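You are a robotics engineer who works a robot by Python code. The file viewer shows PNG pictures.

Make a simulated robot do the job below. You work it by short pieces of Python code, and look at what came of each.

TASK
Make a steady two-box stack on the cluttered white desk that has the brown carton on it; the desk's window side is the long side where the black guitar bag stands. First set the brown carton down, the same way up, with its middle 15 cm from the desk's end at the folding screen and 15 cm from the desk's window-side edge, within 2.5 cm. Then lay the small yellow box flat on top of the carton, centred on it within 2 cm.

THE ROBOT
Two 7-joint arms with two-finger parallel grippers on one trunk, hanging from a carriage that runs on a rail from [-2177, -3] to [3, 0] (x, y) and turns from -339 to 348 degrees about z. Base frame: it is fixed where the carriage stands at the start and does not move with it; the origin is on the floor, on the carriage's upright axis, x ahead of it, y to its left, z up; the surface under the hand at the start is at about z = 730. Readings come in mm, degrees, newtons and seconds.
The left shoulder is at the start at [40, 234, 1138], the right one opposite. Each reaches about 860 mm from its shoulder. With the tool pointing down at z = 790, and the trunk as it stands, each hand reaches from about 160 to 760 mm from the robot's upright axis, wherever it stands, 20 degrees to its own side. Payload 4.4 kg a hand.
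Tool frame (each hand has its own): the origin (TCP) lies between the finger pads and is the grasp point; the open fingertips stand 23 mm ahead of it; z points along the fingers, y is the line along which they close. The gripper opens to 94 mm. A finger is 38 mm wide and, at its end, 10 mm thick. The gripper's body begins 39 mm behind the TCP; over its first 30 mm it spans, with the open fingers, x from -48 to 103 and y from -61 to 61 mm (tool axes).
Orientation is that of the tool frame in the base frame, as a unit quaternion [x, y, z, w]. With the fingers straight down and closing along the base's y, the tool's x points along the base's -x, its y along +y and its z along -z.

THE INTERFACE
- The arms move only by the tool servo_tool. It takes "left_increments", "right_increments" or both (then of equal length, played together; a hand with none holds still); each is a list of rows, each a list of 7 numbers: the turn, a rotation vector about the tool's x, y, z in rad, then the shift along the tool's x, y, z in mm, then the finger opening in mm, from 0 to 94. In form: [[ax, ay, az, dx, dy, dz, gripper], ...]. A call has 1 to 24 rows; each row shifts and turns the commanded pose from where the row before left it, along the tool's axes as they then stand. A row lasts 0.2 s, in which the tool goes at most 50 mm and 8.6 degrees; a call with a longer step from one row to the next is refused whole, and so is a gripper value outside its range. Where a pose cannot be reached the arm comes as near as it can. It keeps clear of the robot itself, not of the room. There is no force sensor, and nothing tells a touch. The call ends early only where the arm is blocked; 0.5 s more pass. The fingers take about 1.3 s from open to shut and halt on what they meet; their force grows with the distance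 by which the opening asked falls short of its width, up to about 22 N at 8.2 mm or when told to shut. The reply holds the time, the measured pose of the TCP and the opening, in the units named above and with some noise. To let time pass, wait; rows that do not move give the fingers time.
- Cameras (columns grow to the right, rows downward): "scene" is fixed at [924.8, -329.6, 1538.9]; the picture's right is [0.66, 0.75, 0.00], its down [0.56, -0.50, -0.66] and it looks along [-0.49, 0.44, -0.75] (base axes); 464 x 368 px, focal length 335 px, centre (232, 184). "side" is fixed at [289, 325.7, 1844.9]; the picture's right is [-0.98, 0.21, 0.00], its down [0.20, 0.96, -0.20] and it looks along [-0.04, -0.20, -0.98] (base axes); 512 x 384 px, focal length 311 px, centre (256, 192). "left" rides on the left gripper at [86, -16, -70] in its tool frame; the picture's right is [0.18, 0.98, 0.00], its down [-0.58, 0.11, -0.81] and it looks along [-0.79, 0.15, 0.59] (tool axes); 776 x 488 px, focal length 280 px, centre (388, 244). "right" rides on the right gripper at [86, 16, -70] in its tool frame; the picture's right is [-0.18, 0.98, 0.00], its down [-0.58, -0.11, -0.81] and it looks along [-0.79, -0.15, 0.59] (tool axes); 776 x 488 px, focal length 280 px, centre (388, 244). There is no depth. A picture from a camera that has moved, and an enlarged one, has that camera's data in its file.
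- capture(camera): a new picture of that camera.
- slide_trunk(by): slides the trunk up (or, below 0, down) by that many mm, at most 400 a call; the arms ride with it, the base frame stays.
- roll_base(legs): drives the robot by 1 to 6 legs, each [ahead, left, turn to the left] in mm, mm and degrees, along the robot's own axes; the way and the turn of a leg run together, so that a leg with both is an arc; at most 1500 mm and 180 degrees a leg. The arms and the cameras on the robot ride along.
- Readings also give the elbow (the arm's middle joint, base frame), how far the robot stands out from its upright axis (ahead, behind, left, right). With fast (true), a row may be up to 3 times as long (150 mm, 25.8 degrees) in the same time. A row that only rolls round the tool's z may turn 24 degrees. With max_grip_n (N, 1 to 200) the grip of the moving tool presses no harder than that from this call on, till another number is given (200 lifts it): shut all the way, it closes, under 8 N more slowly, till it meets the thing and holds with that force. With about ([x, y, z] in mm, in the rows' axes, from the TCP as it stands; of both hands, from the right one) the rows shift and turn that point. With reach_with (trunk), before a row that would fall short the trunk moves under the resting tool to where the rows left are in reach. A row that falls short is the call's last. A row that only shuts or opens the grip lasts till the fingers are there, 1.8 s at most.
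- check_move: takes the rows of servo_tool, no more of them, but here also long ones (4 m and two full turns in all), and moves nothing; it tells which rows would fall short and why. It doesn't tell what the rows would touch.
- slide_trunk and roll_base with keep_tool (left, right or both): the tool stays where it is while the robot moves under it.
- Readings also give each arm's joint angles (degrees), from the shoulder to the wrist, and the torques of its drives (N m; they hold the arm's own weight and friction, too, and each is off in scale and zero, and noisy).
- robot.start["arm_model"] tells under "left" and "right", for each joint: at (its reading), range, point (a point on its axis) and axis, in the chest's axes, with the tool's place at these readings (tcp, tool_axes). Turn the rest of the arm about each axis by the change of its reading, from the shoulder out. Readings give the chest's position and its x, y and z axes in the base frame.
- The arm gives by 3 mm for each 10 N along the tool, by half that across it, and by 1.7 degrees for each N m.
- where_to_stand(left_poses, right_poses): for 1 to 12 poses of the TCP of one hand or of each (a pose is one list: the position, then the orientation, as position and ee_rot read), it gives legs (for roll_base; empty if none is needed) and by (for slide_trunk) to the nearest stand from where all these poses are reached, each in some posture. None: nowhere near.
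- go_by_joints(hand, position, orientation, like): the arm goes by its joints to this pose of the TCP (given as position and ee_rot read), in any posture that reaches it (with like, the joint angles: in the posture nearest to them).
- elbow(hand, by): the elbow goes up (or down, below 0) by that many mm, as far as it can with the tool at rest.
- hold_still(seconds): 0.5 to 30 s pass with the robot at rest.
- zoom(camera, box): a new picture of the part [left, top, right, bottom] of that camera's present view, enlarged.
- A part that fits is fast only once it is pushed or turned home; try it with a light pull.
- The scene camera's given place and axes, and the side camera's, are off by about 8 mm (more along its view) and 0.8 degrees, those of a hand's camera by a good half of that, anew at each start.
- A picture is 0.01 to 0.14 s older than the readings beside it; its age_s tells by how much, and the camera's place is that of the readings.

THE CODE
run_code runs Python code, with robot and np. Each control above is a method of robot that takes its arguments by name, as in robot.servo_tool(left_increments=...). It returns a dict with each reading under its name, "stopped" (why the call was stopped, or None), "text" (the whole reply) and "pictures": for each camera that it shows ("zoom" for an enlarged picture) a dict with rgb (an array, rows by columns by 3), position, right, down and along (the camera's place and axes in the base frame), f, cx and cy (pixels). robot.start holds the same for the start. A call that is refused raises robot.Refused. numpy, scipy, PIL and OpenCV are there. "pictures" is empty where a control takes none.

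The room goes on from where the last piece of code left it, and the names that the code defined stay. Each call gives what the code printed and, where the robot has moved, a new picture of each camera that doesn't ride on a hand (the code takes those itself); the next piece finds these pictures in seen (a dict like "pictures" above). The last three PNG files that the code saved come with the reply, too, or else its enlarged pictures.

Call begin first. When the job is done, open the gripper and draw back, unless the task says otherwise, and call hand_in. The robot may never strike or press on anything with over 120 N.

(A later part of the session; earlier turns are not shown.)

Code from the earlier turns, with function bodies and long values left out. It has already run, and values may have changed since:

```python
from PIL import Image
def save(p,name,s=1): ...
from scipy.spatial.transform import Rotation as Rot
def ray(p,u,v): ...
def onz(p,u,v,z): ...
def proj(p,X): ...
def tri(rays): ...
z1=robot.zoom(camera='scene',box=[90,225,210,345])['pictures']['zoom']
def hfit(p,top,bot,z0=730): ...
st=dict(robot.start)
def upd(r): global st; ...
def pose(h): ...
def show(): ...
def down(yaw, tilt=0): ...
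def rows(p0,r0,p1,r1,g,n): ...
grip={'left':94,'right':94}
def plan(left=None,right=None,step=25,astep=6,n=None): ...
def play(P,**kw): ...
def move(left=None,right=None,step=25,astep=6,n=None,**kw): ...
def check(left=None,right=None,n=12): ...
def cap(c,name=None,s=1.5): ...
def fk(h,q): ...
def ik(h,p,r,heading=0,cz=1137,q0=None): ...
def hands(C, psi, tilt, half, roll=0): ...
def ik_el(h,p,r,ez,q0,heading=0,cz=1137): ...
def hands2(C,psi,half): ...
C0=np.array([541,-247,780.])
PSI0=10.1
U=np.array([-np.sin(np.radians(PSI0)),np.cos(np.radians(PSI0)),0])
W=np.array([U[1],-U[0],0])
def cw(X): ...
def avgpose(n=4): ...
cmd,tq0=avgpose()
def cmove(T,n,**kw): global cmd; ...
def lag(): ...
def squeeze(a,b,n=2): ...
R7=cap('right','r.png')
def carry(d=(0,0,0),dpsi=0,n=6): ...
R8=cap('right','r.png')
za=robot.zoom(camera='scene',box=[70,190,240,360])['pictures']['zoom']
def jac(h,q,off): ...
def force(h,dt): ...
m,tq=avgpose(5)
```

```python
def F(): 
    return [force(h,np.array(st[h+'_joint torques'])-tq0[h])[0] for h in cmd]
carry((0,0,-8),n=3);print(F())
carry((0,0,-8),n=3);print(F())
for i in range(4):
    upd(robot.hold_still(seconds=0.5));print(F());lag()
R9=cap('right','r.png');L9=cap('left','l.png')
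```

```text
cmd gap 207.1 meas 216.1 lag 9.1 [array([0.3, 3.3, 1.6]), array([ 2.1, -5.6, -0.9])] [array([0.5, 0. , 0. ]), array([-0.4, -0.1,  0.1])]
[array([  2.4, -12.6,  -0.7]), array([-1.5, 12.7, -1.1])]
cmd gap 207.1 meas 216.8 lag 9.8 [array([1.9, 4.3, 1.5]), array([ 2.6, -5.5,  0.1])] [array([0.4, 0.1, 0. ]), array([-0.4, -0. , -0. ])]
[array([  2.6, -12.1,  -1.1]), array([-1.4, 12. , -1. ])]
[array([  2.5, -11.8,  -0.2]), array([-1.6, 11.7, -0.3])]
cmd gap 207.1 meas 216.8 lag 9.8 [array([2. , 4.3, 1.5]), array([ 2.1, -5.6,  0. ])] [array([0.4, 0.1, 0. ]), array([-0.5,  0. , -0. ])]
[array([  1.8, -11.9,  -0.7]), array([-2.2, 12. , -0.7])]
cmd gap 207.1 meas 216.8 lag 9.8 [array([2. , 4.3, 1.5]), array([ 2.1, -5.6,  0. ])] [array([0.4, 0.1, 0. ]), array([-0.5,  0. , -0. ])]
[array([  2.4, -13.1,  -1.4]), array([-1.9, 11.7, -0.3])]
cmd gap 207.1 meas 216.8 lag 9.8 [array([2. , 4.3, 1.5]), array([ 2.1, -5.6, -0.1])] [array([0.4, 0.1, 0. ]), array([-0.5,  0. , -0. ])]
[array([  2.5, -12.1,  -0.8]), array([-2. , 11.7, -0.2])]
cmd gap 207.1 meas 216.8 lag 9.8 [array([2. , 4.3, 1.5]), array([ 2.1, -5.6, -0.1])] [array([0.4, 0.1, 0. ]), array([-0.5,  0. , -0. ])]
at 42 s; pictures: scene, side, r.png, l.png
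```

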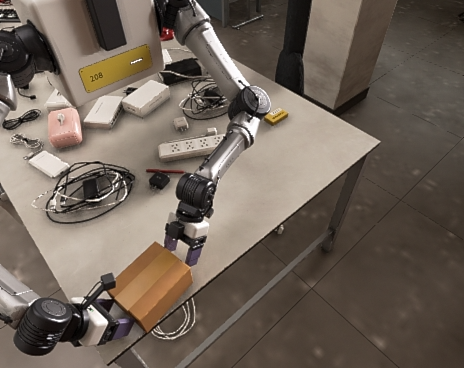

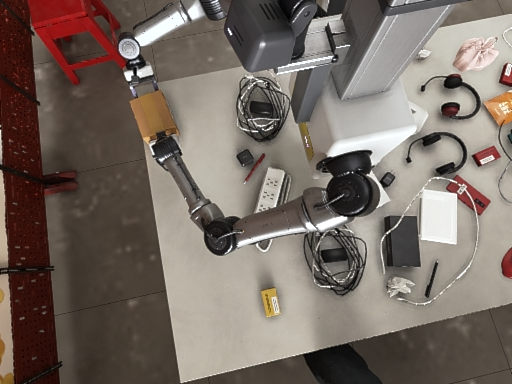

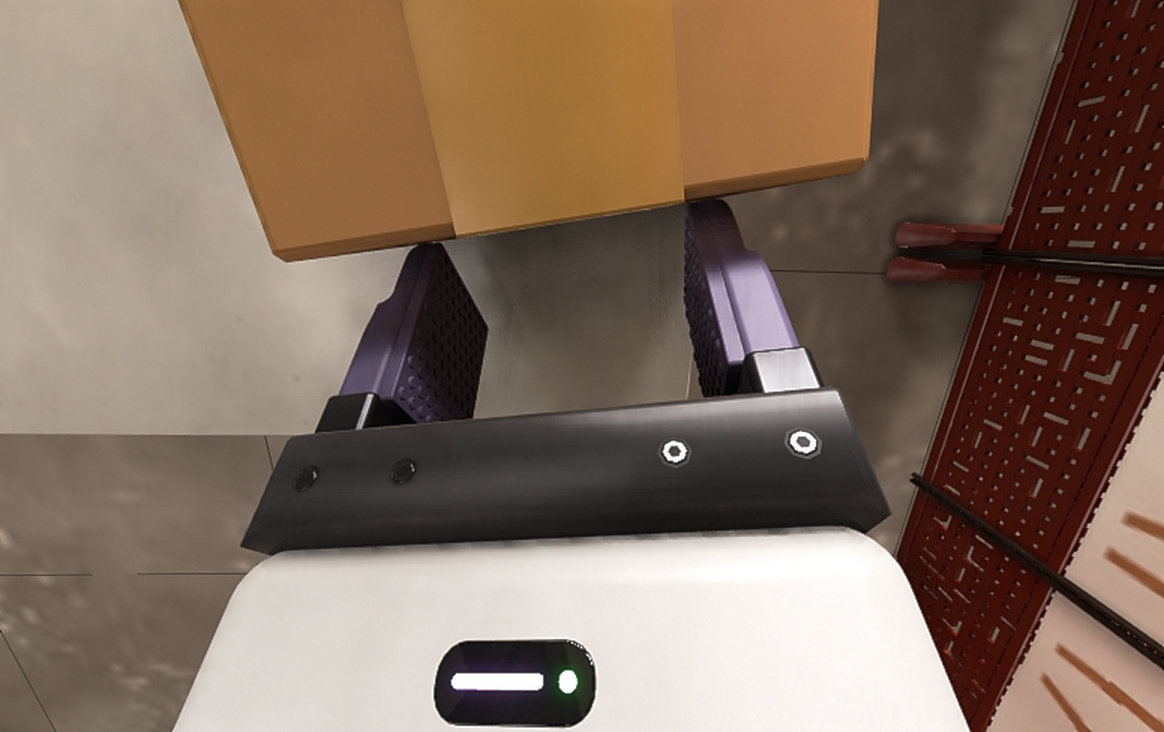

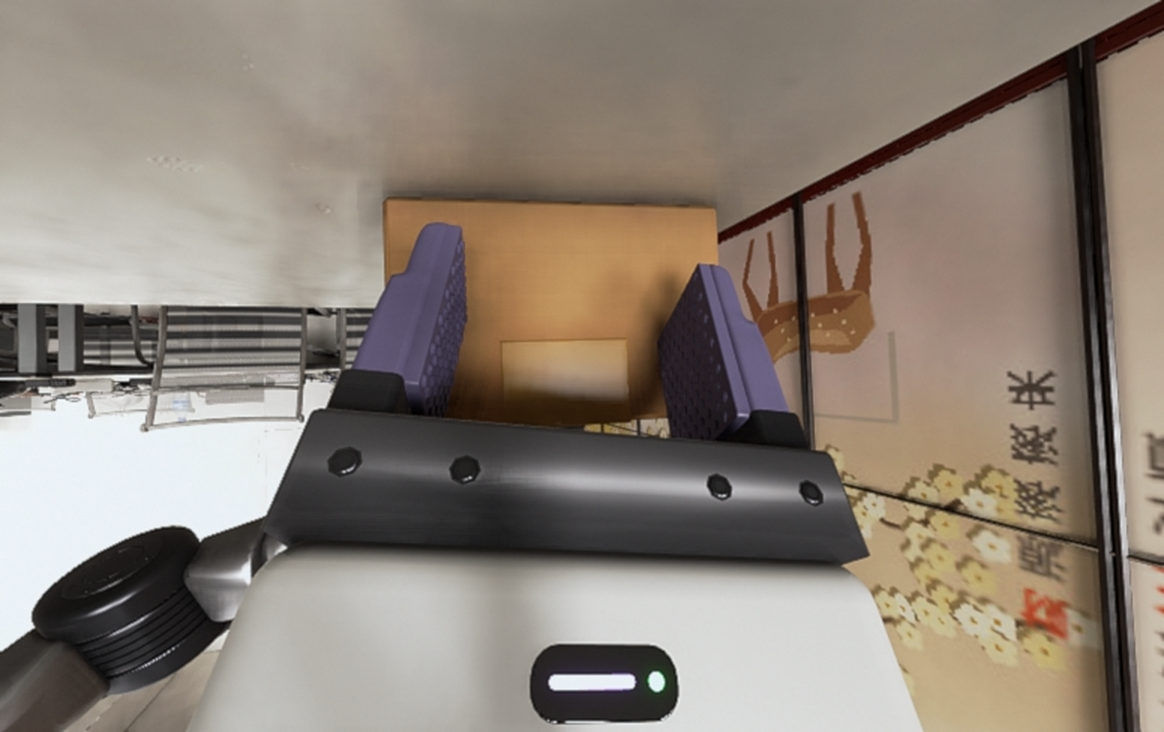

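```python
squeeze(2,2);print(F())
squeeze(2,2);print(F())
La=cap('left')
carry((0,0,10),n=5);print(F())
for i in range(3):
    upd(robot.hold_still(seconds=0.5));print(F())
Lb=cap('left')
im=np.hstack([La['rgb'][80:300,230:520],Lb['rgb'][80:300,230:520]]);Image.fromarray(im).resize((1160,440),Image.LANCZOS).save('a.png')
```

```text
cmd gap 203.1 meas 215.3 lag 12.2 [array([1.1, 6.1, 1.6]), array([ 0.4, -6.4,  0.6])] [array([ 0.6,  0.1, -0.1]), array([-0.6, -0.1, -0. ])]
   dtq [array([ 1.4, -9.6,  1.2,  2.5,  0.3,  2.2,  0.2]), array([-1.5, -8.9, -1.1,  5.7,  2. , -0.1,  0.1])]
[array([  3.2, -16.6,  -0.5]), array([-2.3, 15.1, -0.3])]
cmd gap 199.1 meas 214.7 lag 15.7 [array([1.3, 7.9, 1.2]), array([ 0.4, -8.2,  0.6])] [array([ 0.8,  0.3, -0.1]), array([-0.5, -0.1, -0.1])]
   dtq [array([  1.3, -10.9,   1.4,   3.6,   0.4,   2.7,   0. ]), array([ -0.7, -12.5,  -1.3,   6. ,   2.6,  -0. ,   0.2])]
[array([  3.1, -19.4,   0. ]), array([-1.8, 19.4, -0.2])]
cmd gap 199.1 meas 214.0 lag 14.9 [array([1.1, 6. , 0.5]), array([ 1.4, -9.1, -0.2])] [array([ 0.8,  0.3, -0.1]), array([-0.8, -0.1, -0.2])]
[array([  3. , -18.8,   1.8]), array([-3.3, 19.3,  1.5])]
[array([  4.4, -20.8,   0.1]), array([-2.7, 20. ,  0.1])]
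[array([  3. , -19.5,   1.6]), array([-2.2, 19.7,  0.8])]
[array([  4.2, -20.5,  -0.2]), array([-2.5, 20.1,  0.3])]
at 46 s; pictures: scene, side, a.png
```

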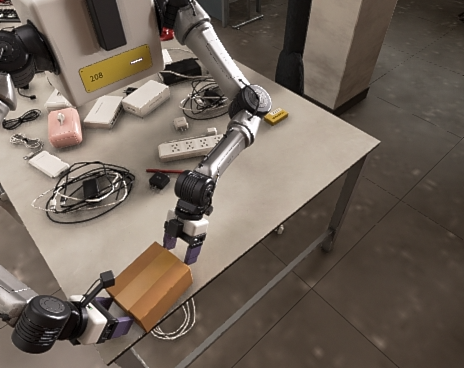

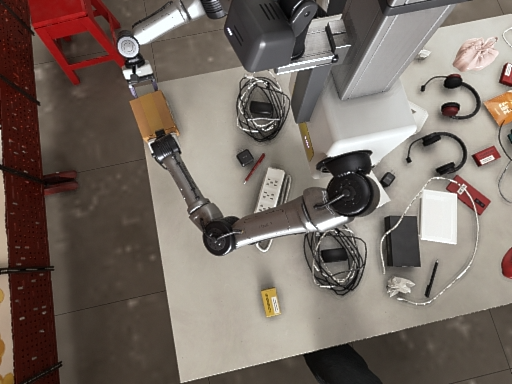

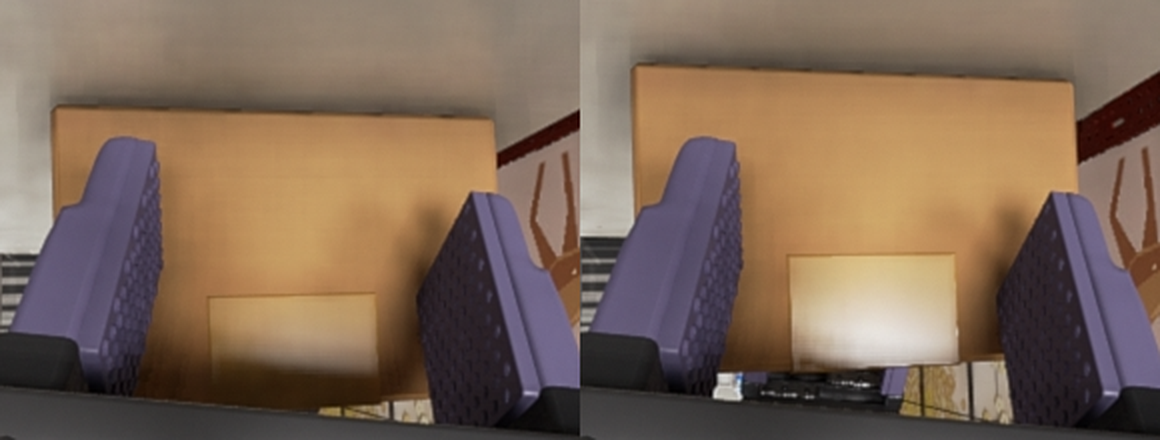

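```python
squeeze(8,8,4);squeeze(22,22,4)
carry((0,0,90),n=6);show()
Rc=cap('right')
def handsB(C,psi,half,alpha=27,g=62,roll=0):
    Rz=Rot.from_euler('z',psi,degrees=True);u=Rz.apply([0,1,0]);w=Rz.apply([1,0,0])
    Rr=Rot.from_rotvec(-u*np.radians(roll));out={}
    for h,s in(('left',1),('right',-1)):
        r=Rr*Rot.from_rotvec(-s*w*np.radians(alpha))*down(psi)
        out[h]=(np.array(C)+s*u*half-r.apply([0,s*g/2,23]),r)
    return out
print(handsB([541,-243,789],10,79)['left'][0],handsB([541,-243,789],10,79)['left'][1].as_matrix().round(2))
for roll,cz in ((0,1137),(0,1090),(8,1137)):
    print('roll',roll,cz)
    for C,psi,Hd in(([541,-243,789],10,0),([490,-100,810],10,0),([480,100,810],20,15),([458,510,789],30,36),([458,510,789],38,42)):
        hs=handsB(C,psi,79,roll=roll)
        for h in hs: print(' ',C,psi,Hd,h,*ik(h,*hs[h],Hd,cz))
za=robot.zoom(camera='scene',box=[90,225,210,345])['pictures']['zoom'];save(za,'a.png',2);save(Rc,'r.png',1.5)
```

```text
cmd gap 183.1 meas 211.4 lag 28.3 [array([ 0.9, 12.4, -0.3]), array([  1.5, -16.2,   1.4])] [array([ 1.3,  0.3, -0.1]), array([-1.1, -0. , -0.6])]
   dtq [array([  2.7, -20.4,   3.5,   5.9,   0.7,   5.1,   0.4]), array([ -2.2, -21.6,  -2.9,  12.9,   5.1,  -0.1,   0.3])]
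STOPPED: stopped in row 4 (left hand): the arm was blocked; the commanded pose is now the measured one
time: 48.2
left_position: [528.7, -145.3, 794.1]
left_ee_rot: [0.635, 0.717, -0.128, 0.257]
left_opening: 65.8
left_joint angles: [58.6, 4.8, -80.0, 78.1, 56.3, -56.5, -11.9]
left_joint torques: [20.25, -5.67, 6.88, 6.56, 0.23, 0.95, 0.06]
left_elbow: [366.1, 235.3, 948.3]
right_position: [558.2, -349.8, 798.5]
right_ee_rot: [0.603, 0.743, 0.235, -0.171]
right_opening: 65.8
right_joint angles: [48.5, 52.0, -56.6, 76.2, 99.7, -72.6, 89.2]
right_joint torques: [18.76, 6.34, 6.26, 2.95, 0.91, -0.07, 0.56]
right_elbow: [241.5, -512.6, 985.3]
left joints allow a turn about the tool's z of: [180.0, -200.0]
right joints allow a turn about the tool's z of: [80.0, -260.0]
trunk travel left (down, up): [-275.0, 495.0]
robot x, y, heading: [0.8, -4.8, -0.0]
stands out: [610.0, 94.0, 305.0, 591.0]
chest position: [0.0, 0.2, 1138.7]
chest axes: [[1.0, 0.0, 0.0001], [0.0, 1.0, 0.0002], [-0.0001, -0.0002, 1.0]]
stopped in row 4 (left hand): the arm was blocked; the commanded pose is now the measured one
cmd gap 139.1 meas 206.5 lag 67.4 [array([-0.3, 31.6, -0.5]), array([  4.9, -35.9,   3.2])] [array([ 2.5,  0.4, -0.6]), array([-2.2, -0.3, -1. ])]
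   dtq [array([ 0.1, -2.2, -0.2,  0.5,  0.1,  0.5,  0.1]), array([-1.5, -1.6,  0.1,  0.6,  0.2,  0.1,  0. ])]
cmd gap 139.1 meas 200.8 lag 61.7 [array([ 0.7, 28.1, -1. ]), array([  5.4, -33.7,   4. ])] [array([ 2.2,  0.4, -0.3]), array([-2. , -0.1, -0.8])]
left [ 529.7 -148.8  883.6] x [-0.064  0.842 -0.535] z [ 0.209 -0.513 -0.833] open 65.8 q [64.7, 5.4, -75.8, 85.1, 59.6, -65.0, -7.6] el [384.7, 239.4, 982.8] tq [20.99, -3.55, 7.53, 5.21, 0.25, 0.38, 0.02]
right [ 558.7 -347.6  889.3] x [-0.215  0.813  0.542] z [ 0.024  0.559 -0.829] open 65.8 q [54.2, 55.5, -53.9, 83.5, 101.4, -79.4, 97.2] el [239.8, -529.3, 1020.2] tq [19.94, 7.17, 7.3, 2.62, 0.79, -0.01, 0.48]
base [0.8, -4.8, -0.0] chest [0.1, -0.1, 1138.8] out [610.0, 94.0, 307.0, 606.0] t 49.8
[ 530.26496907 -182.11861426  823.56685555] [[-0.98 -0.15  0.08]
 [-0.17  0.88 -0.45]
 [ 0.   -0.45 -0.89]]
roll 0 1137
  [541, -243, 789] 10 0 left [ 66.  -2. -83.  69.  70. -62.  79.] 0.0 [382. 187. 989.]
  [541, -243, 789] 10 0 right [ 61.  51. -72.  82. 100. -74.  14.] 0.0 [ 270. -508. 1021.]
  [490, -100, 810] 10 0 left [ 64.  22. -81. 101.  68. -66.  87.] 0.0 [365. 344. 984.]
  [490, -100, 810] 10 0 right [ 63.  45. -77. 101.  91. -69.  40.] 0.0 [ 298. -478. 1014.]
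  [480, 100, 810] 20 15 left [ 63.  32. -80. 105.  74. -65.  74.] 0.0 [226. 479. 992.]
  [480, 100, 810] 20 15 right [ 64.  38. -78. 102.  84. -67.  54.] 0.0 [ 428. -339. 1003.]
  [458, 510, 789] 30 36 left [ 68.  24. -70.  47.  95. -78.  10.] 0.0 [  88.  511. 1015.]
  [458, 510, 789] 30 36 right [ 70.  -4. -75.  37.  85. -65.  40.] 0.0 [ 421.   87. 1017.]
  [458, 510, 789] 38 42 left [ 69.  17. -70.  44.  92. -76.  16.] 0.0 [  76.  492. 1013.]
  [458, 510, 789] 38 42 right [ 69.   4. -72.  42.  86. -68.  35.] 0.0 [ 446.   93. 1012.]
roll 0 1090
  [541, -243, 789] 10 0 left [ 71.  -1. -84.  73.  74. -64.  82.] 0.0 [395. 194. 975.]
  [541, -243, 789] 10 0 right [ 67.  53. -75.  86. 103. -77.  17.] 0.0 [ 271. -517. 1001.]
  [490, -100, 810] 10 0 left [ 71.  22. -83. 104.  73. -67.  90.] 0.0 [379. 348. 976.]
  [490, -100, 810] 10 0 right [ 69.  46. -78. 103.  95. -71.  42.] 0.0 [ 304. -485.  997.]
  [480, 100, 810] 20 15 left [ 70.  33. -81. 107.  79. -67.  77.] 0.0 [236. 487. 981.]
  [480, 100, 810] 20 15 right [ 70.  39. -80. 105.  89. -68.  57.] 0.0 [ 438. -342.  988.]
  [458, 510, 789] 30 36 left [ 72.  27. -73.  52.  99. -80.  14.] 0.0 [ 81. 525. 994.]
  [458, 510, 789] 30 36 right [ 74.  -2. -76.  44.  87. -68.  45.] 0.0 [438.  79. 992.]
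  [458, 510, 789] 38 42 left [ 73.  20. -73.  49.  95. -78.  20.] 0.0 [ 68. 507. 991.]
  [458, 510, 789] 38 42 right [ 73.   6. -74.  47.  89. -70.  39.] 0.0 [462.  87. 988.]
roll 8 1137
  [541, -243, 789] 10 0 left [ 65.  -2. -83.  74.  59. -62.  84.] 0.0 [379. 192. 981.]
  [541, -243, 789] 10 0 right [ 56.  54. -67.  88.  95. -69.  13.] 0.0 [ 248. -521. 1010.]
  [490, -100, 810] 10 0 left [ 62.  22. -81. 105.  57. -68.  90.] 0.0 [360. 345. 975.]
  [490, -100, 810] 10 0 right [ 59.  47. -74. 106.  83. -65.  40.] 0.0 [ 282. -490. 1004.]
  [480, 100, 810] 20 15 left [ 61.  32. -79. 109.  64. -65.  77.] 0.0 [217. 482. 982.]
  [480, 100, 810] 20 15 right [ 61.  39. -77. 107.  75. -64.  57.] 0.0 [ 419. -352.  993.]
  [458, 510, 789] 30 36 left [ 65.  29. -67.  57.  91. -71.  12.] 0.0 [  57.  524. 1001.]
  [458, 510, 789] 30 36 right [ 68.   0. -76.  49.  77. -60.  48.] 0.0 [ 438.   62. 1005.]
  [458, 510, 789] 38 42 left [ 65.  22. -68.  55.  87. -69.  19.] 0.0 [ 44. 506. 999.]
  [458, 510, 789] 38 42 right [ 67.   8. -73.  53.  79. -62.  40.] 0.0 [462.  68. 999.]
at 50 s; pictures: scene, side, a.png, r.png
```

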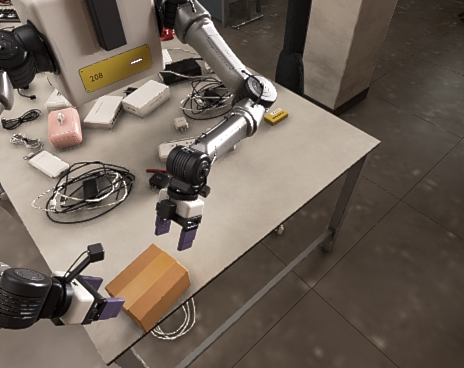

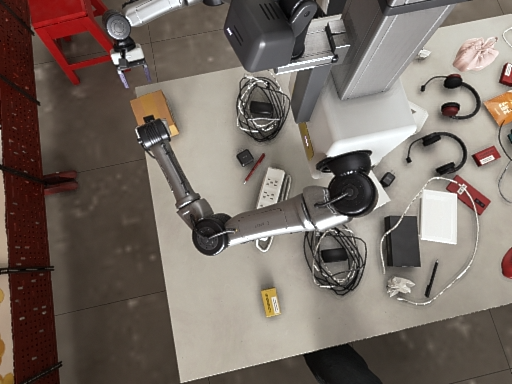

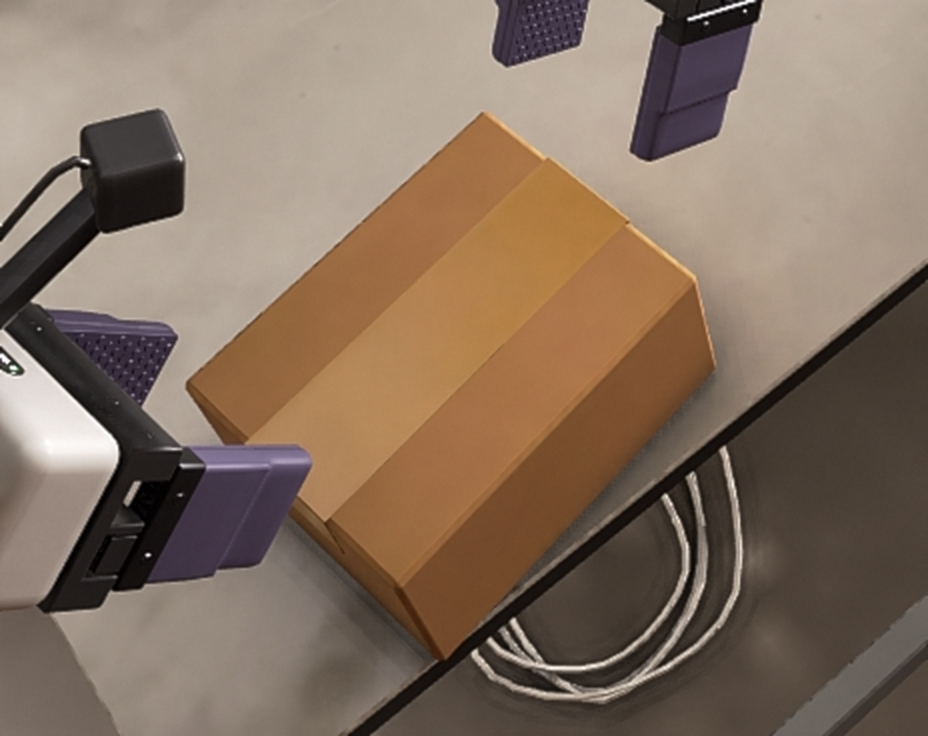

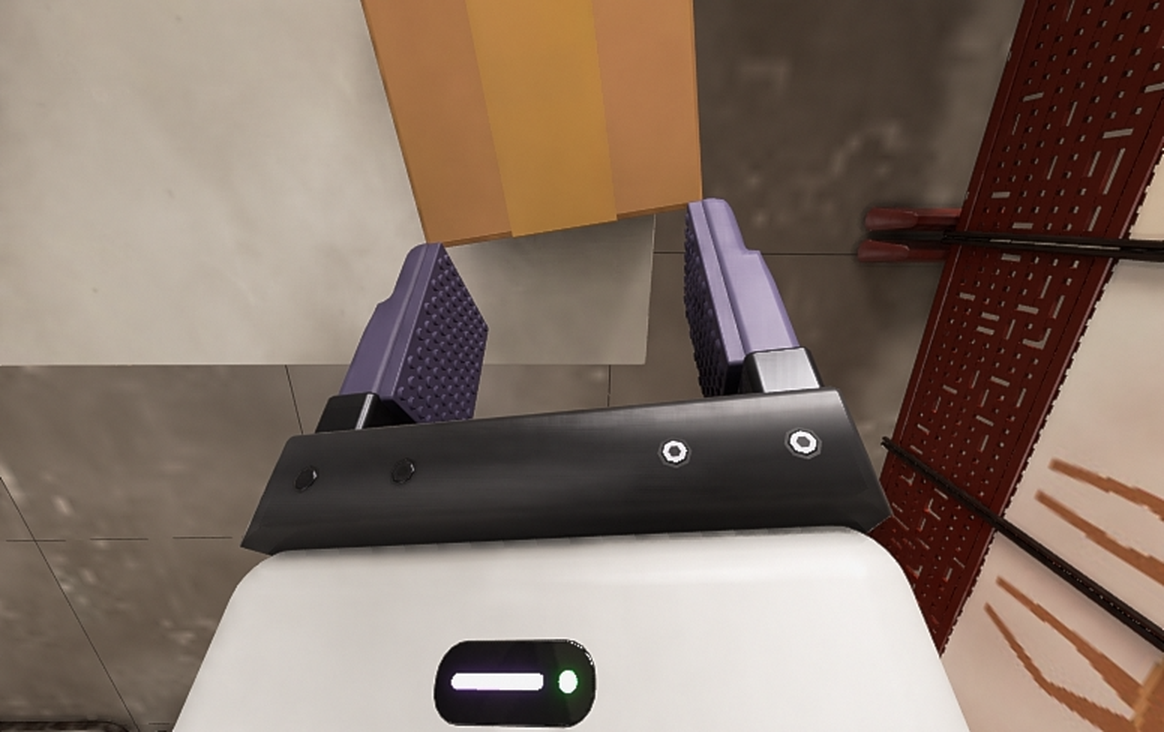

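```python
P4=[onz(za,u/2,v/2,810) for u,v in((484,111),(696,277),(402,589),(186,385))]
print([cw(p) for p in P4],[round(np.linalg.norm(P4[i]-P4[i-1])) for i in range(4)])
print('Rc',[cw(onz(Rc,u/1.5,v/1.5,810)) for u,v in((513,236),(617,220),(361,0),(694,0))])
H=hands2(C0+[0,0,130],PSI0,79+55)
r=move(**H,step=12)
AL=27;G=62;RL=6
grip['left']=grip['right']=G
H=handsB([541,-246,880],PSI0,79+55,AL,G,RL)
check(**H)
r=move(**H,step=12,astep=6);show()
```

```text
[array([-63.4,  73.3, 810. ]), array([ 54.8,  73.4, 810. ]), array([ 55.6, -75.5, 810. ]), array([-63.4, -75.5, 810. ])] [149, 118, 149, 119]
Rc [array([-22. , -74.3, 810. ]), array([ 22.4, -75.3, 810. ]), array([-57.2,  12.6, 810. ]), array([ 60.3,  -5.3, 810. ])]
every row is in reach
left [ 517.6 -131.1  915.3] x [-0.978 -0.178 -0.105] z [ 0.174 -0.429 -0.887] open 62.1 q [57.0, 1.7, -60.0, 89.0, 52.1, -85.8, 79.0] el [362.0, 220.1, 943.8] tq [20.8, -4.6, 6.28, 6.95, 0.24, 0.46, -0.1]
right [ 556.8 -362.6  916.1] x [-0.98  -0.169 -0.105] z [ 0.015  0.462 -0.887] open 62.1 q [55.6, 55.4, -50.3, 85.1, 95.4, -86.6, 11.4] el [242.2, -529.0, 1023.3] tq [20.6, 5.96, 7.06, 2.47, 0.59, -0.04, 0.57]
base [0.8, -4.8, -0.0] chest [-1.1, 0.9, 1139.2] out [607.0, 94.0, 305.0, 607.0] t 56.3
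at 56 s; pictures: scene, side
```

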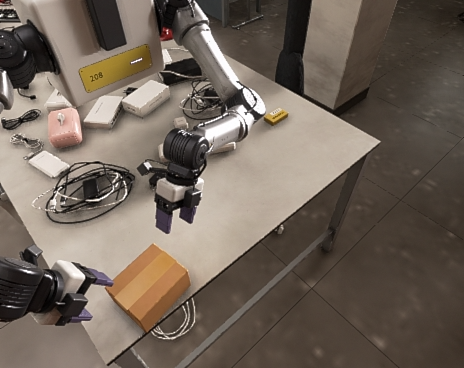

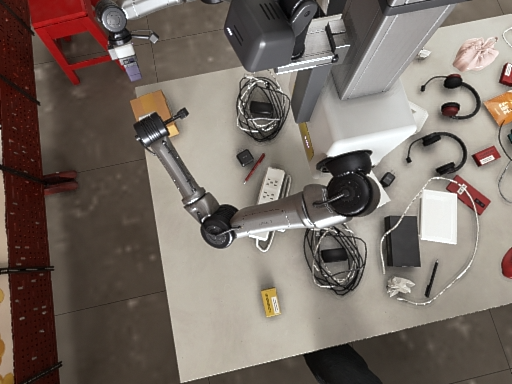

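```python
zb=robot.zoom(camera='scene',box=[90,225,210,345])['pictures']['zoom']
im=np.hstack([z1['rgb'],zb['rgb']]);Image.fromarray(im).resize((1856,736),Image.LANCZOS).save('a.png')
Rd=cap('right','r.png');Ld=cap('left','l.png')
```

```text
at 56 s; pictures: a.png, r.png, l.png
```

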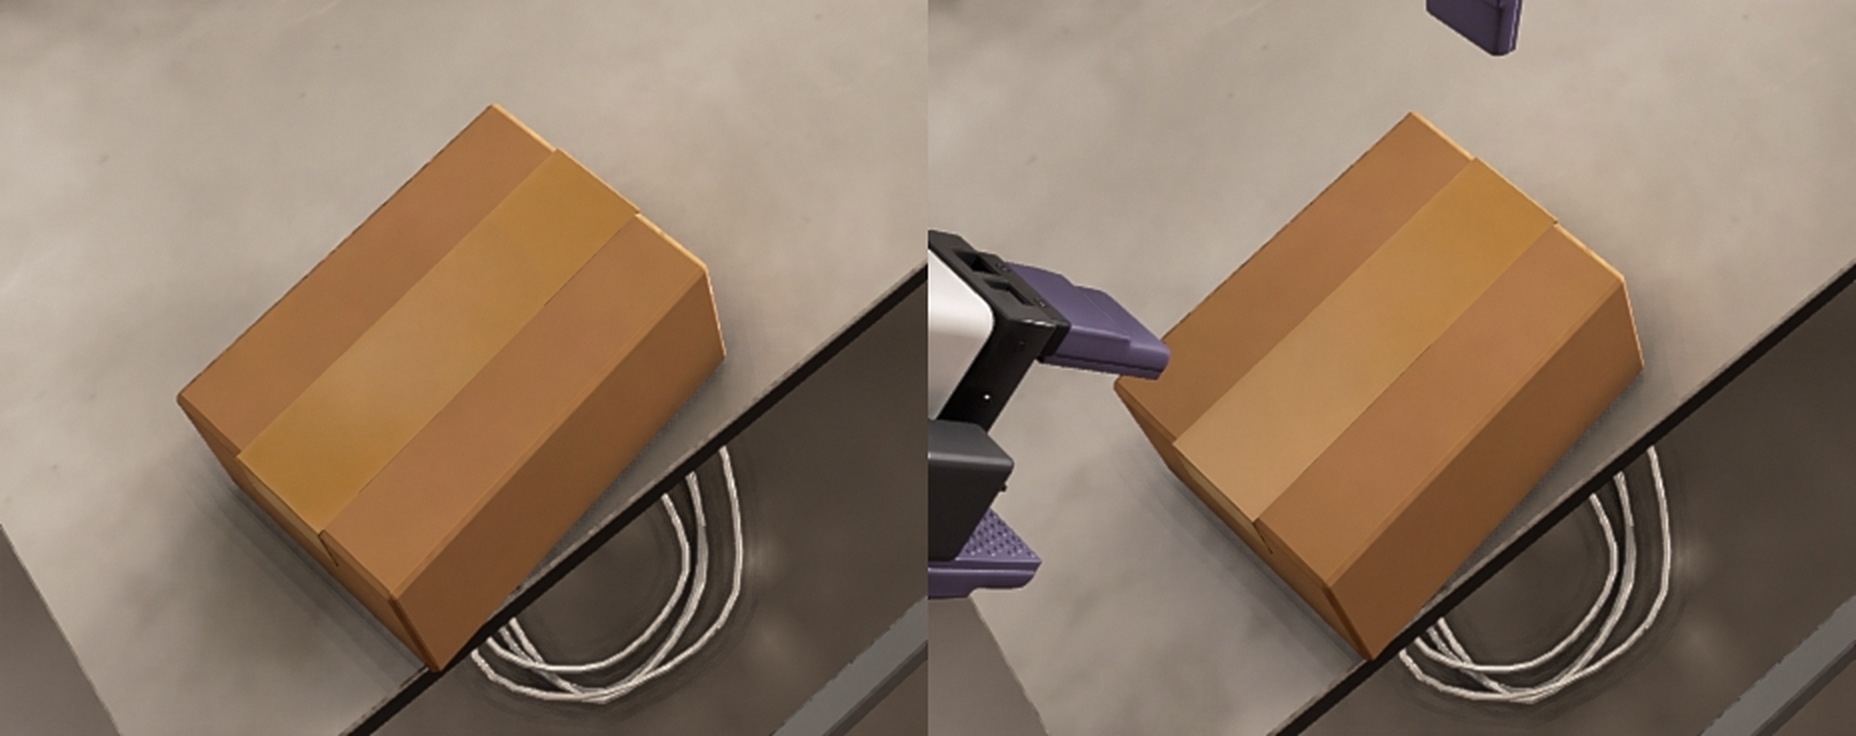

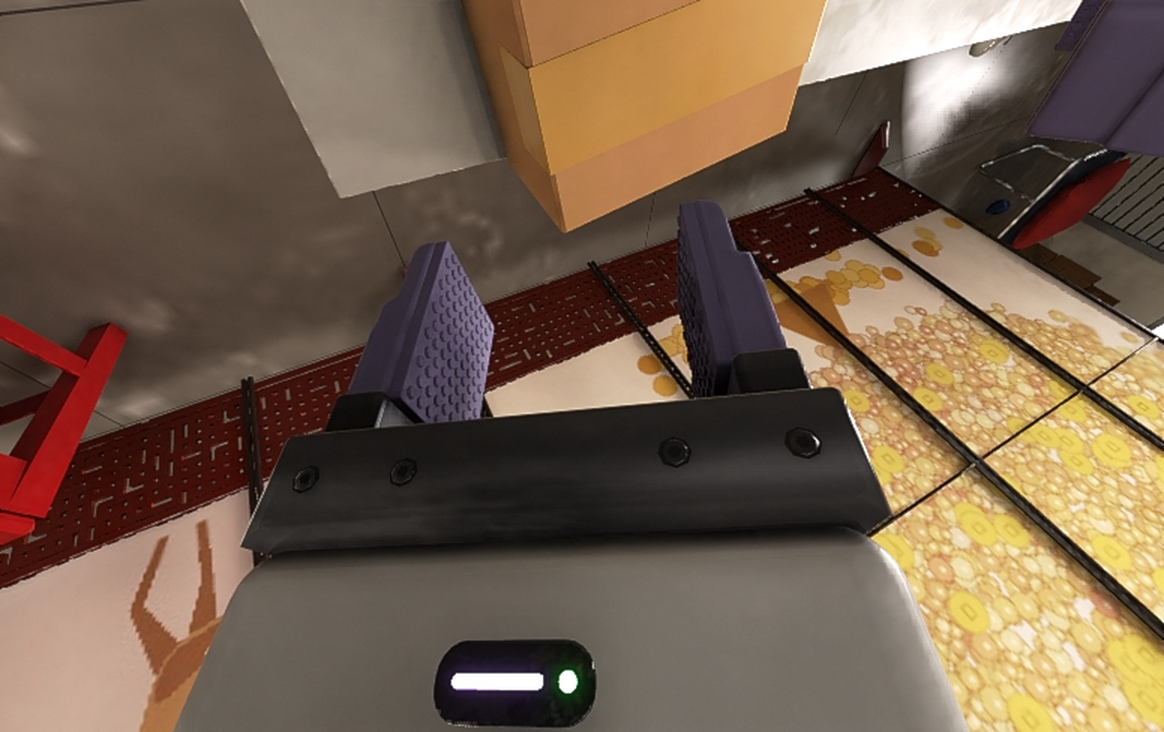

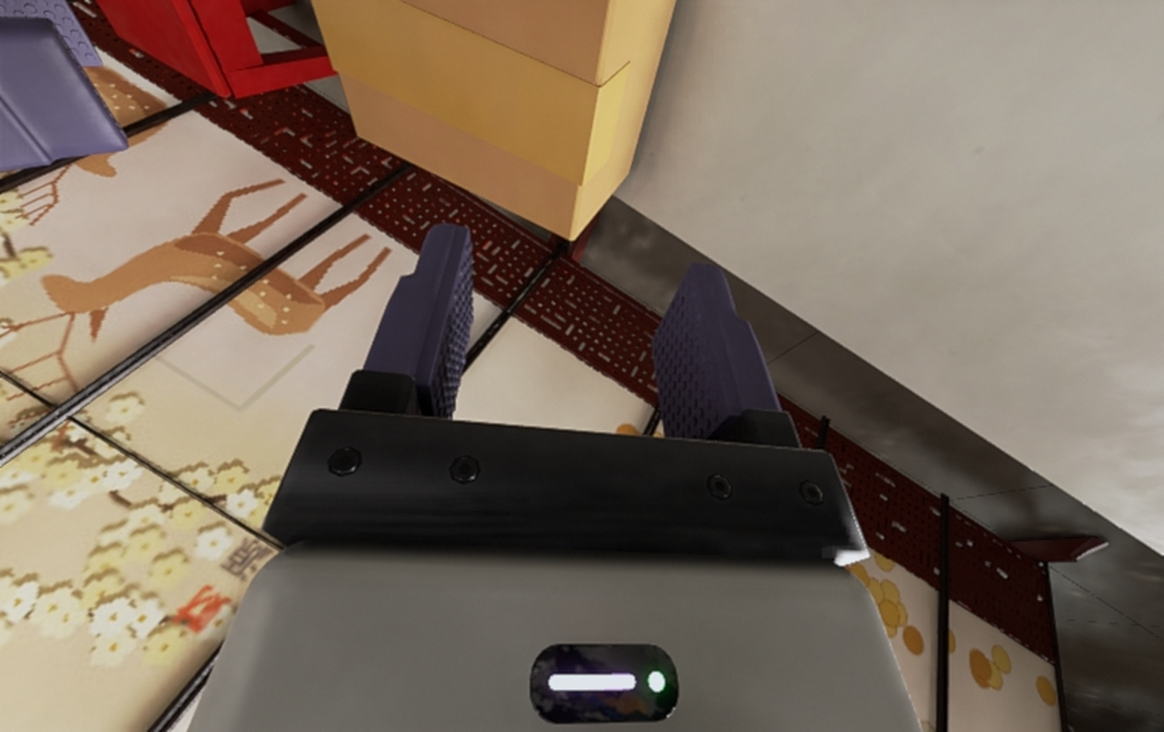

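```python
AL=30;G=56;RL=6
grip['left']=grip['right']=G
C1=C0+W*1.5-U*0.5;C1[2]=791
H=handsB(C1+[0,0,50],PSI0,74.5+20,AL,G,RL);check(**H)
r=move(**H,step=10)
H=handsB(C1,PSI0,74.5+15,AL,G,RL);check(**H)
r=move(**H,step=8);show()
check(**handsB(C1,PSI0,74.5-10,AL,G,RL))
Rd=cap('right','r.png');Ld=cap('left','l.png')
za=robot.zoom(camera='scene',box=[70,190,240,360])['pictures']['zoom'];save(za,'a.png',2)
```

```text
every row is in reach
every row is in reach
left [ 525.3 -171.1  824.2] x [-0.979 -0.175 -0.104] z [ 0.177 -0.476 -0.861] open 56.0 q [51.3, -2.8, -64.0, 76.2, 47.4, -71.7, 73.0] el [339.3, 185.4, 917.3] tq [20.22, -6.69, 5.26, 7.87, 0.22, 0.36, -0.05]
right [ 554.9 -323.   825.8] x [-0.981 -0.164 -0.101] z [ 0.003  0.508 -0.861] open 56.1 q [48.7, 51.0, -53.6, 82.4, 93.9, -77.0, 8.8] el [242.7, -509.9, 983.4] tq [19.57, 7.1, 6.95, 3.14, 0.62, -0.02, 0.62]
base [0.8, -4.8, -0.0] chest [-0.5, 0.4, 1139.4] out [604.0, 94.0, 298.0, 589.0] t 59.8
every row is in reach
at 60 s; pictures: scene, side, r.png, l.png, a.png
```

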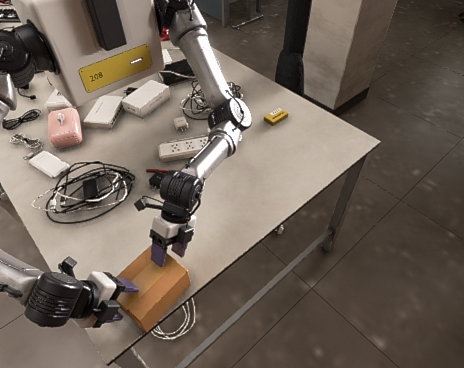

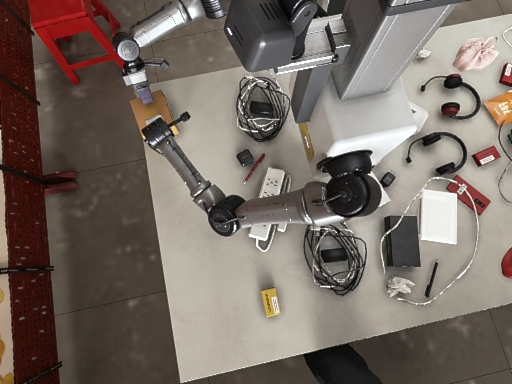

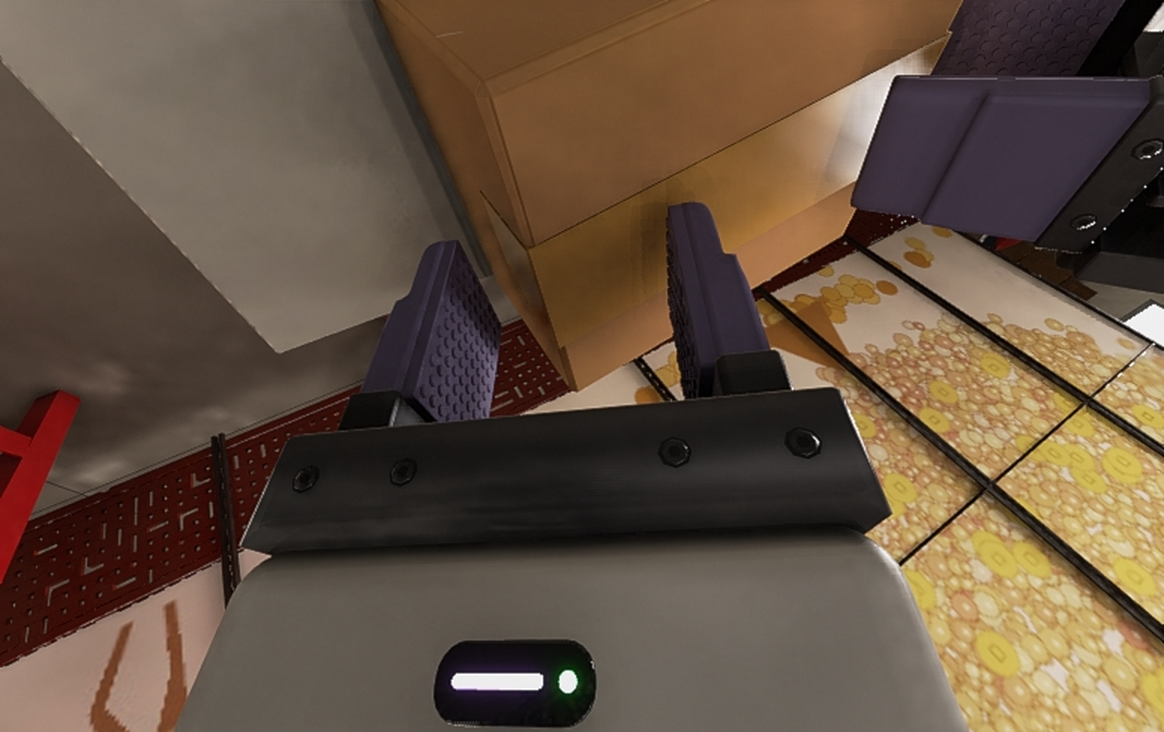

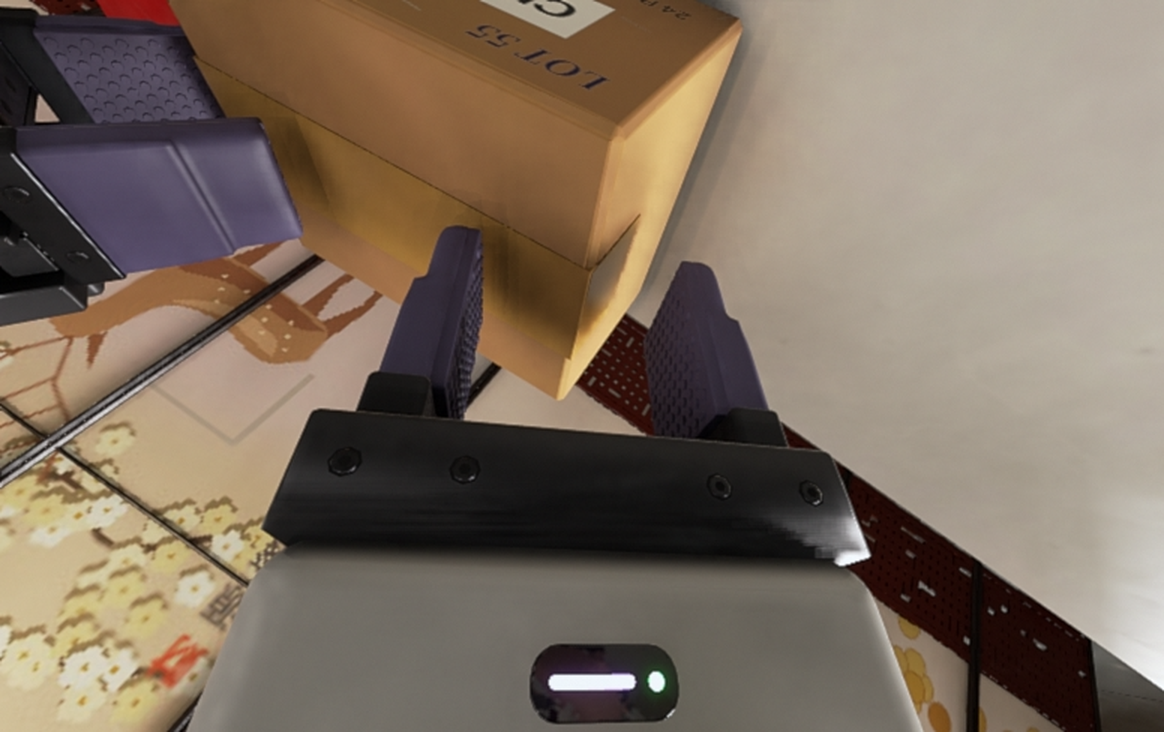

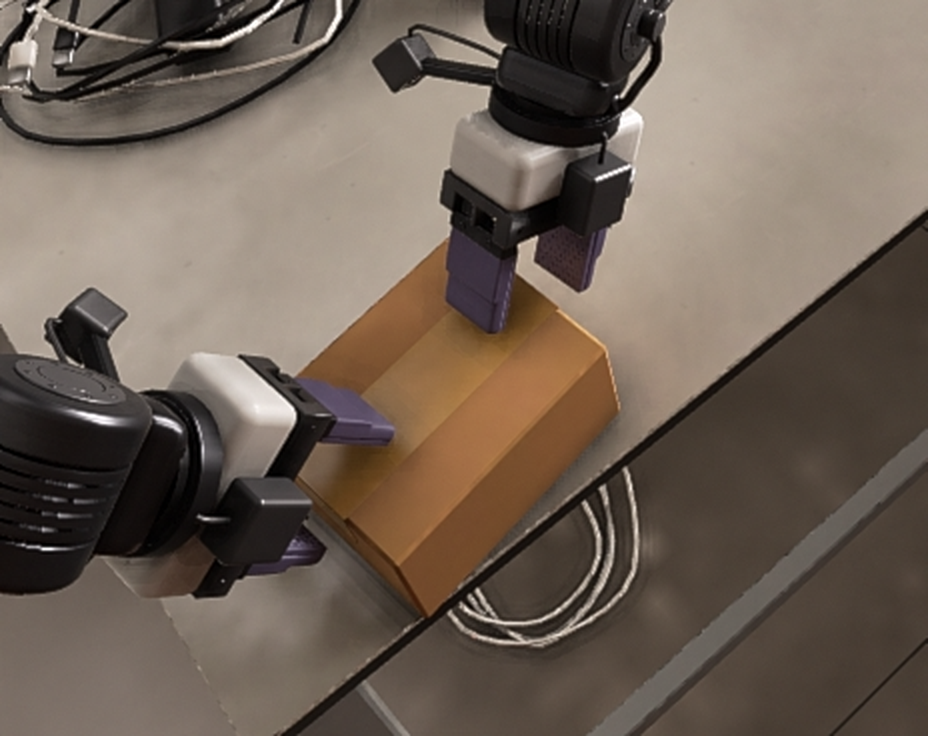

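```python
cmd,tq0=avgpose(5)
def force(h,dt):
    J=jac(h,st[h+'_joint angles'],np.array([0,G/2 if h=='left' else -G/2,23.]))
    w=1/np.array([.8,.8,.6,.6,.15,.15,.1])
    F=np.linalg.lstsq(J[:3].T*w[:,None],dt*w,rcond=None)[0]
    return F.round(1),(dt-J[:3].T@F).round(1)
def uu():
    u=cmd['left'][0]-cmd['right'][0];u[2]=0;return u/np.linalg.norm(u)
def _gap(a,n):
    u=uu();return cmove({'left':(cmd['left'][0]+u*a,cmd['left'][1]),'right':(cmd['right'][0]-u*a,cmd['right'][1])},n)
def N():
    f=F();u=uu();return (f[1]@u-f[0]@u)/2
def press_in(a,n=2,free=False):
    assert 0<a<=(12 if free else 2)
    _gap(-a,n);lag();print('   F',F(),'open',st['left_opening'],st['right_opening'])
def apart(a,n=4):
    assert a>0
    _gap(+a,n);lag();print('   F',F())
del squeeze
press_in(10,4,free=True)
for i in range(8):
    press_in(1.5)
    if N()>9: break
Re=cap('right','r.png');Le=cap('left','l.png')
```

```text
cmd gap 134.8 meas 136.8 lag 1.9 [array([-1.3, -0.2, -0.9]), array([-0.8, -2.1, -1.2])] [array([ 0., -0., -0.]), array([-0., -0.,  0.])]
   F [array([-0.1, -0.4, -0.7]), array([-0.2,  0.4, -0.4])] open 56.0 56.1
cmd gap 131.8 meas 132.1 lag 0.3 [array([ 0.9,  0.1, -0.3]), array([-0.2, -0.4, -1. ])] [array([ 0., -0., -0.]), array([-0., -0.,  0.])]
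   F [array([-0.3, -0.1, -0.1]), array([ 1. ,  0.2, -2.1])] open 56.0 56.1
cmd gap 128.8 meas 129.5 lag 0.7 [array([ 0.4, -0.7, -1. ]), array([-0.6, -1.6, -2.4])] [array([ 0., -0., -0.]), array([-0., -0.,  0.])]
   F [array([ 0. , -1. , -0.5]), array([ 0.2,  1.4, -0.4])] open 56.0 55.9
cmd gap 125.8 meas 127.5 lag 1.6 [array([ 0.9, -1.1, -0.2]), array([ 0.7, -2.8, -1.2])] [array([ 0., -0., -0.]), array([-0., -0.,  0.])]
   F [array([-0.5, -0.3,  0.6]), array([ 0.3,  1.9, -0.9])] open 56.0 56.0
cmd gap 122.8 meas 124.3 lag 1.5 [array([ 0.9,  0.1, -0.5]), array([-1.4, -1.8, -0.6])] [array([ 0.2, -0.1, -0.1]), array([-0.1, -0. ,  0. ])]
   F [array([-0.2, -2.3,  0.8]), array([-0.2,  3.2, -0.6])] open 56.7 56.5
cmd gap 119.8 meas 122.7 lag 2.9 [array([ 0.4,  0.3, -2. ]), array([-1. , -2.9, -0.2])] [array([ 0.3, -0.1, -0.1]), array([-0.3, -0.1, -0.1])]
   F [array([ 0.1, -5.3, -0.9]), array([-0.6,  5.4, -1.4])] open 57.3 57.0
cmd gap 116.8 meas 122.5 lag 5.7 [array([ 0.4,  1.3, -1.8]), array([ 1. , -4.3, -0.5])] [array([ 0.6,  0.1, -0.1]), array([-0.6, -0.2, -0.2])]
   F [array([ 0.6, -6.5,  0.3]), array([-0.9,  7.3, -1. ])] open 57.3 57.5
cmd gap 113.8 meas 122.8 lag 9.0 [array([-0.4,  3.5, -2.5]), array([ 1. , -5.4, -0.2])] [array([ 0.7,  0.1, -0.2]), array([-0.7, -0. , -0.1])]
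   F [array([ 0.6, -8.5,  0.5]), array([-1.2,  9.4,  0.4])] open 57.8 57.8
cmd gap 110.8 meas 119.6 lag 8.7 [array([ 0.8,  3.4, -1.5]), array([ 0.7, -5.5, -1.1])] [array([ 1.1,  0.2, -0.2]), array([-0.9, -0.4,  0.1])]
   F [array([  1.9, -11.4,   0. ]), array([-0.8, 10.7, -1.6])] open 58.3 58.1
at 70 s; pictures: scene, side, r.png, l.png
```

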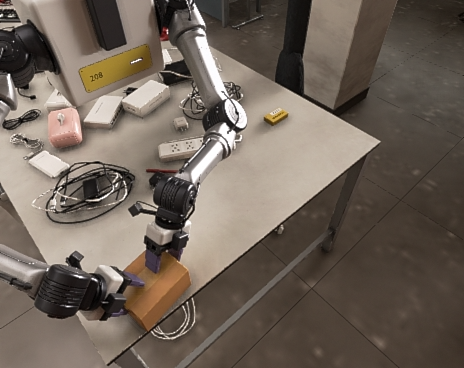

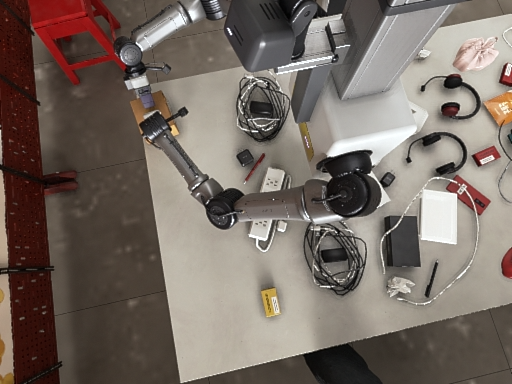

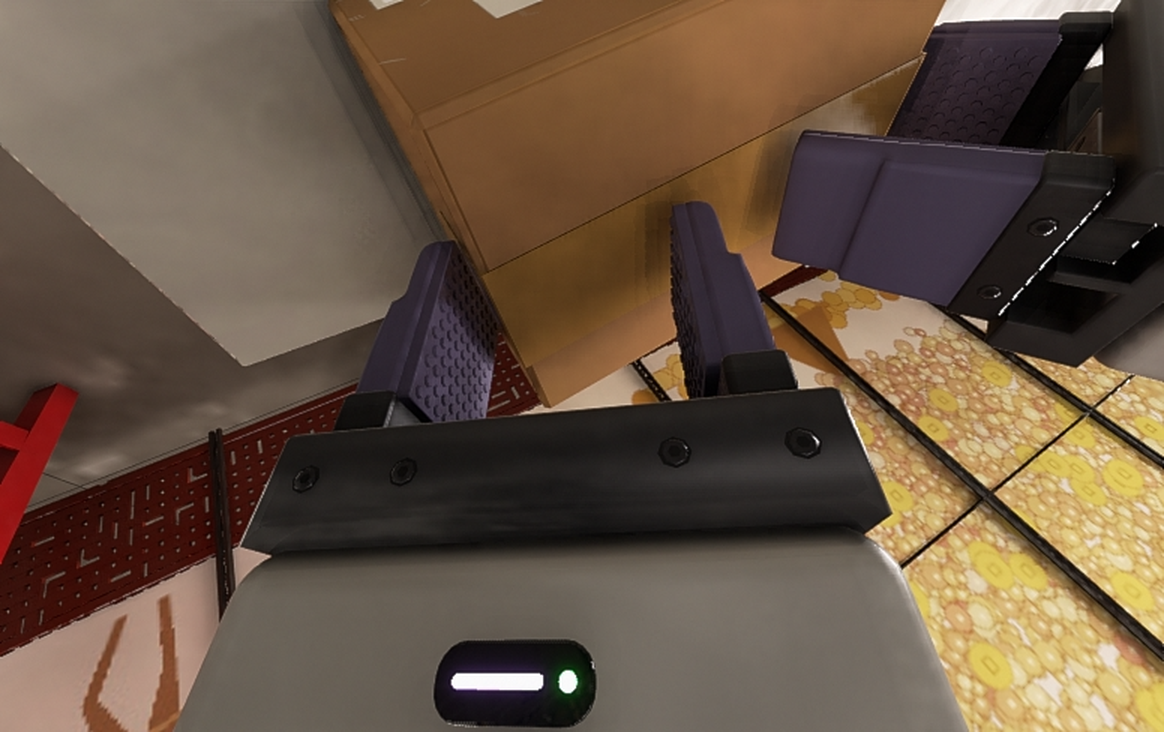

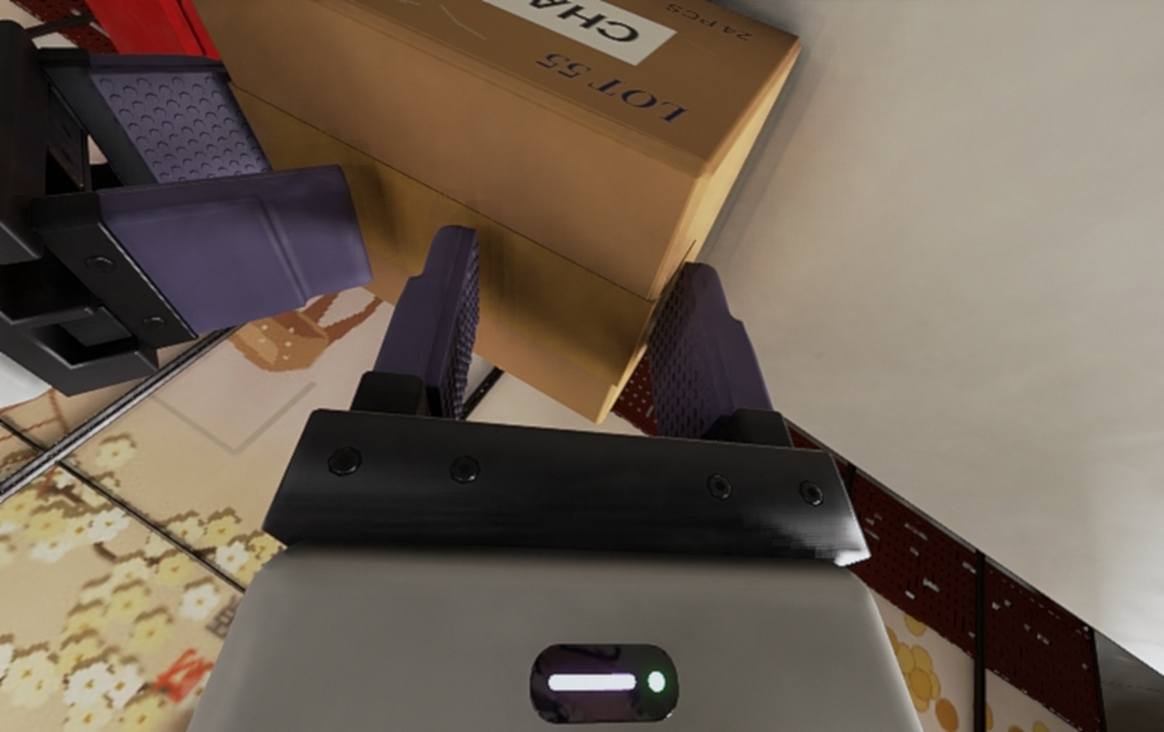

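```python
def carry(d=(0,0,0),dpsi=0,n=6):
    c=(cmd['left'][0]+cmd['right'][0])/2
    P={h+'_increments':[] for h in cmd};cur=dict(cmd)
    s=np.arange(1,n+1)/n;s=0.5*s+0.5*(3*s**2-2*s**3)
    for k in s:
        Rk=Rot.from_euler('z',dpsi*k,degrees=True)
        for h in cmd:
            nx=(c+np.array(d)*k+Rk.apply(cmd[h][0]-c),Rk*cmd[h][1])
            P[h+'_increments']+=rows(*cur[h],*nx,grip[h],1);cur[h]=nx
    t=robot.check_move(**P)['text']
    if 'every row is in reach' not in t: raise RuntimeError('NOT MOVED '+t)
    r=play(P)
    if r['stopped']: raise RuntimeError('stopped')
    cmd.update(cur);lag();return r
def cmpimg(A,B,name='a.png'):
    im=np.vstack([np.hstack([a['rgb'][0:300,130:580] for a in X]) for X in (A,B)]);Image.fromarray(im).resize((int(im.shape[1]*1.4),int(im.shape[0]*1.4)),Image.LANCZOS).save(name)
carry((0,0,8),n=4);print(F())
Lf=cap('left');Rf=cap('right')
for i in range(3):
    upd(robot.hold_still(seconds=0.5));print(F())
Lg=cap('left');Rg=cap('right')
cmpimg([Le,Lf,Lg],[Re,Rf,Rg])
```

```text
cmd gap 110.8 meas 119.6 lag 8.8 [array([ 2.8,  3.2, -3. ]), array([-0. , -6.3, -1.5])] [array([1. , 0.2, 0. ]), array([-1.2, -0.4,  0.1])]
[array([  0.9, -11.5,   1.2]), array([-2. , 12. , -0.6])]
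[array([  1.8, -12.2,   0.5]), array([-1.7, 11.8, -0.7])]
[array([  1.5, -11.6,   1.2]), array([-1.3, 12. , -0.7])]
[array([  2. , -11.9,   0.5]), array([-1.7, 12.1,  0.1])]
at 72 s; pictures: scene, side, a.png
```

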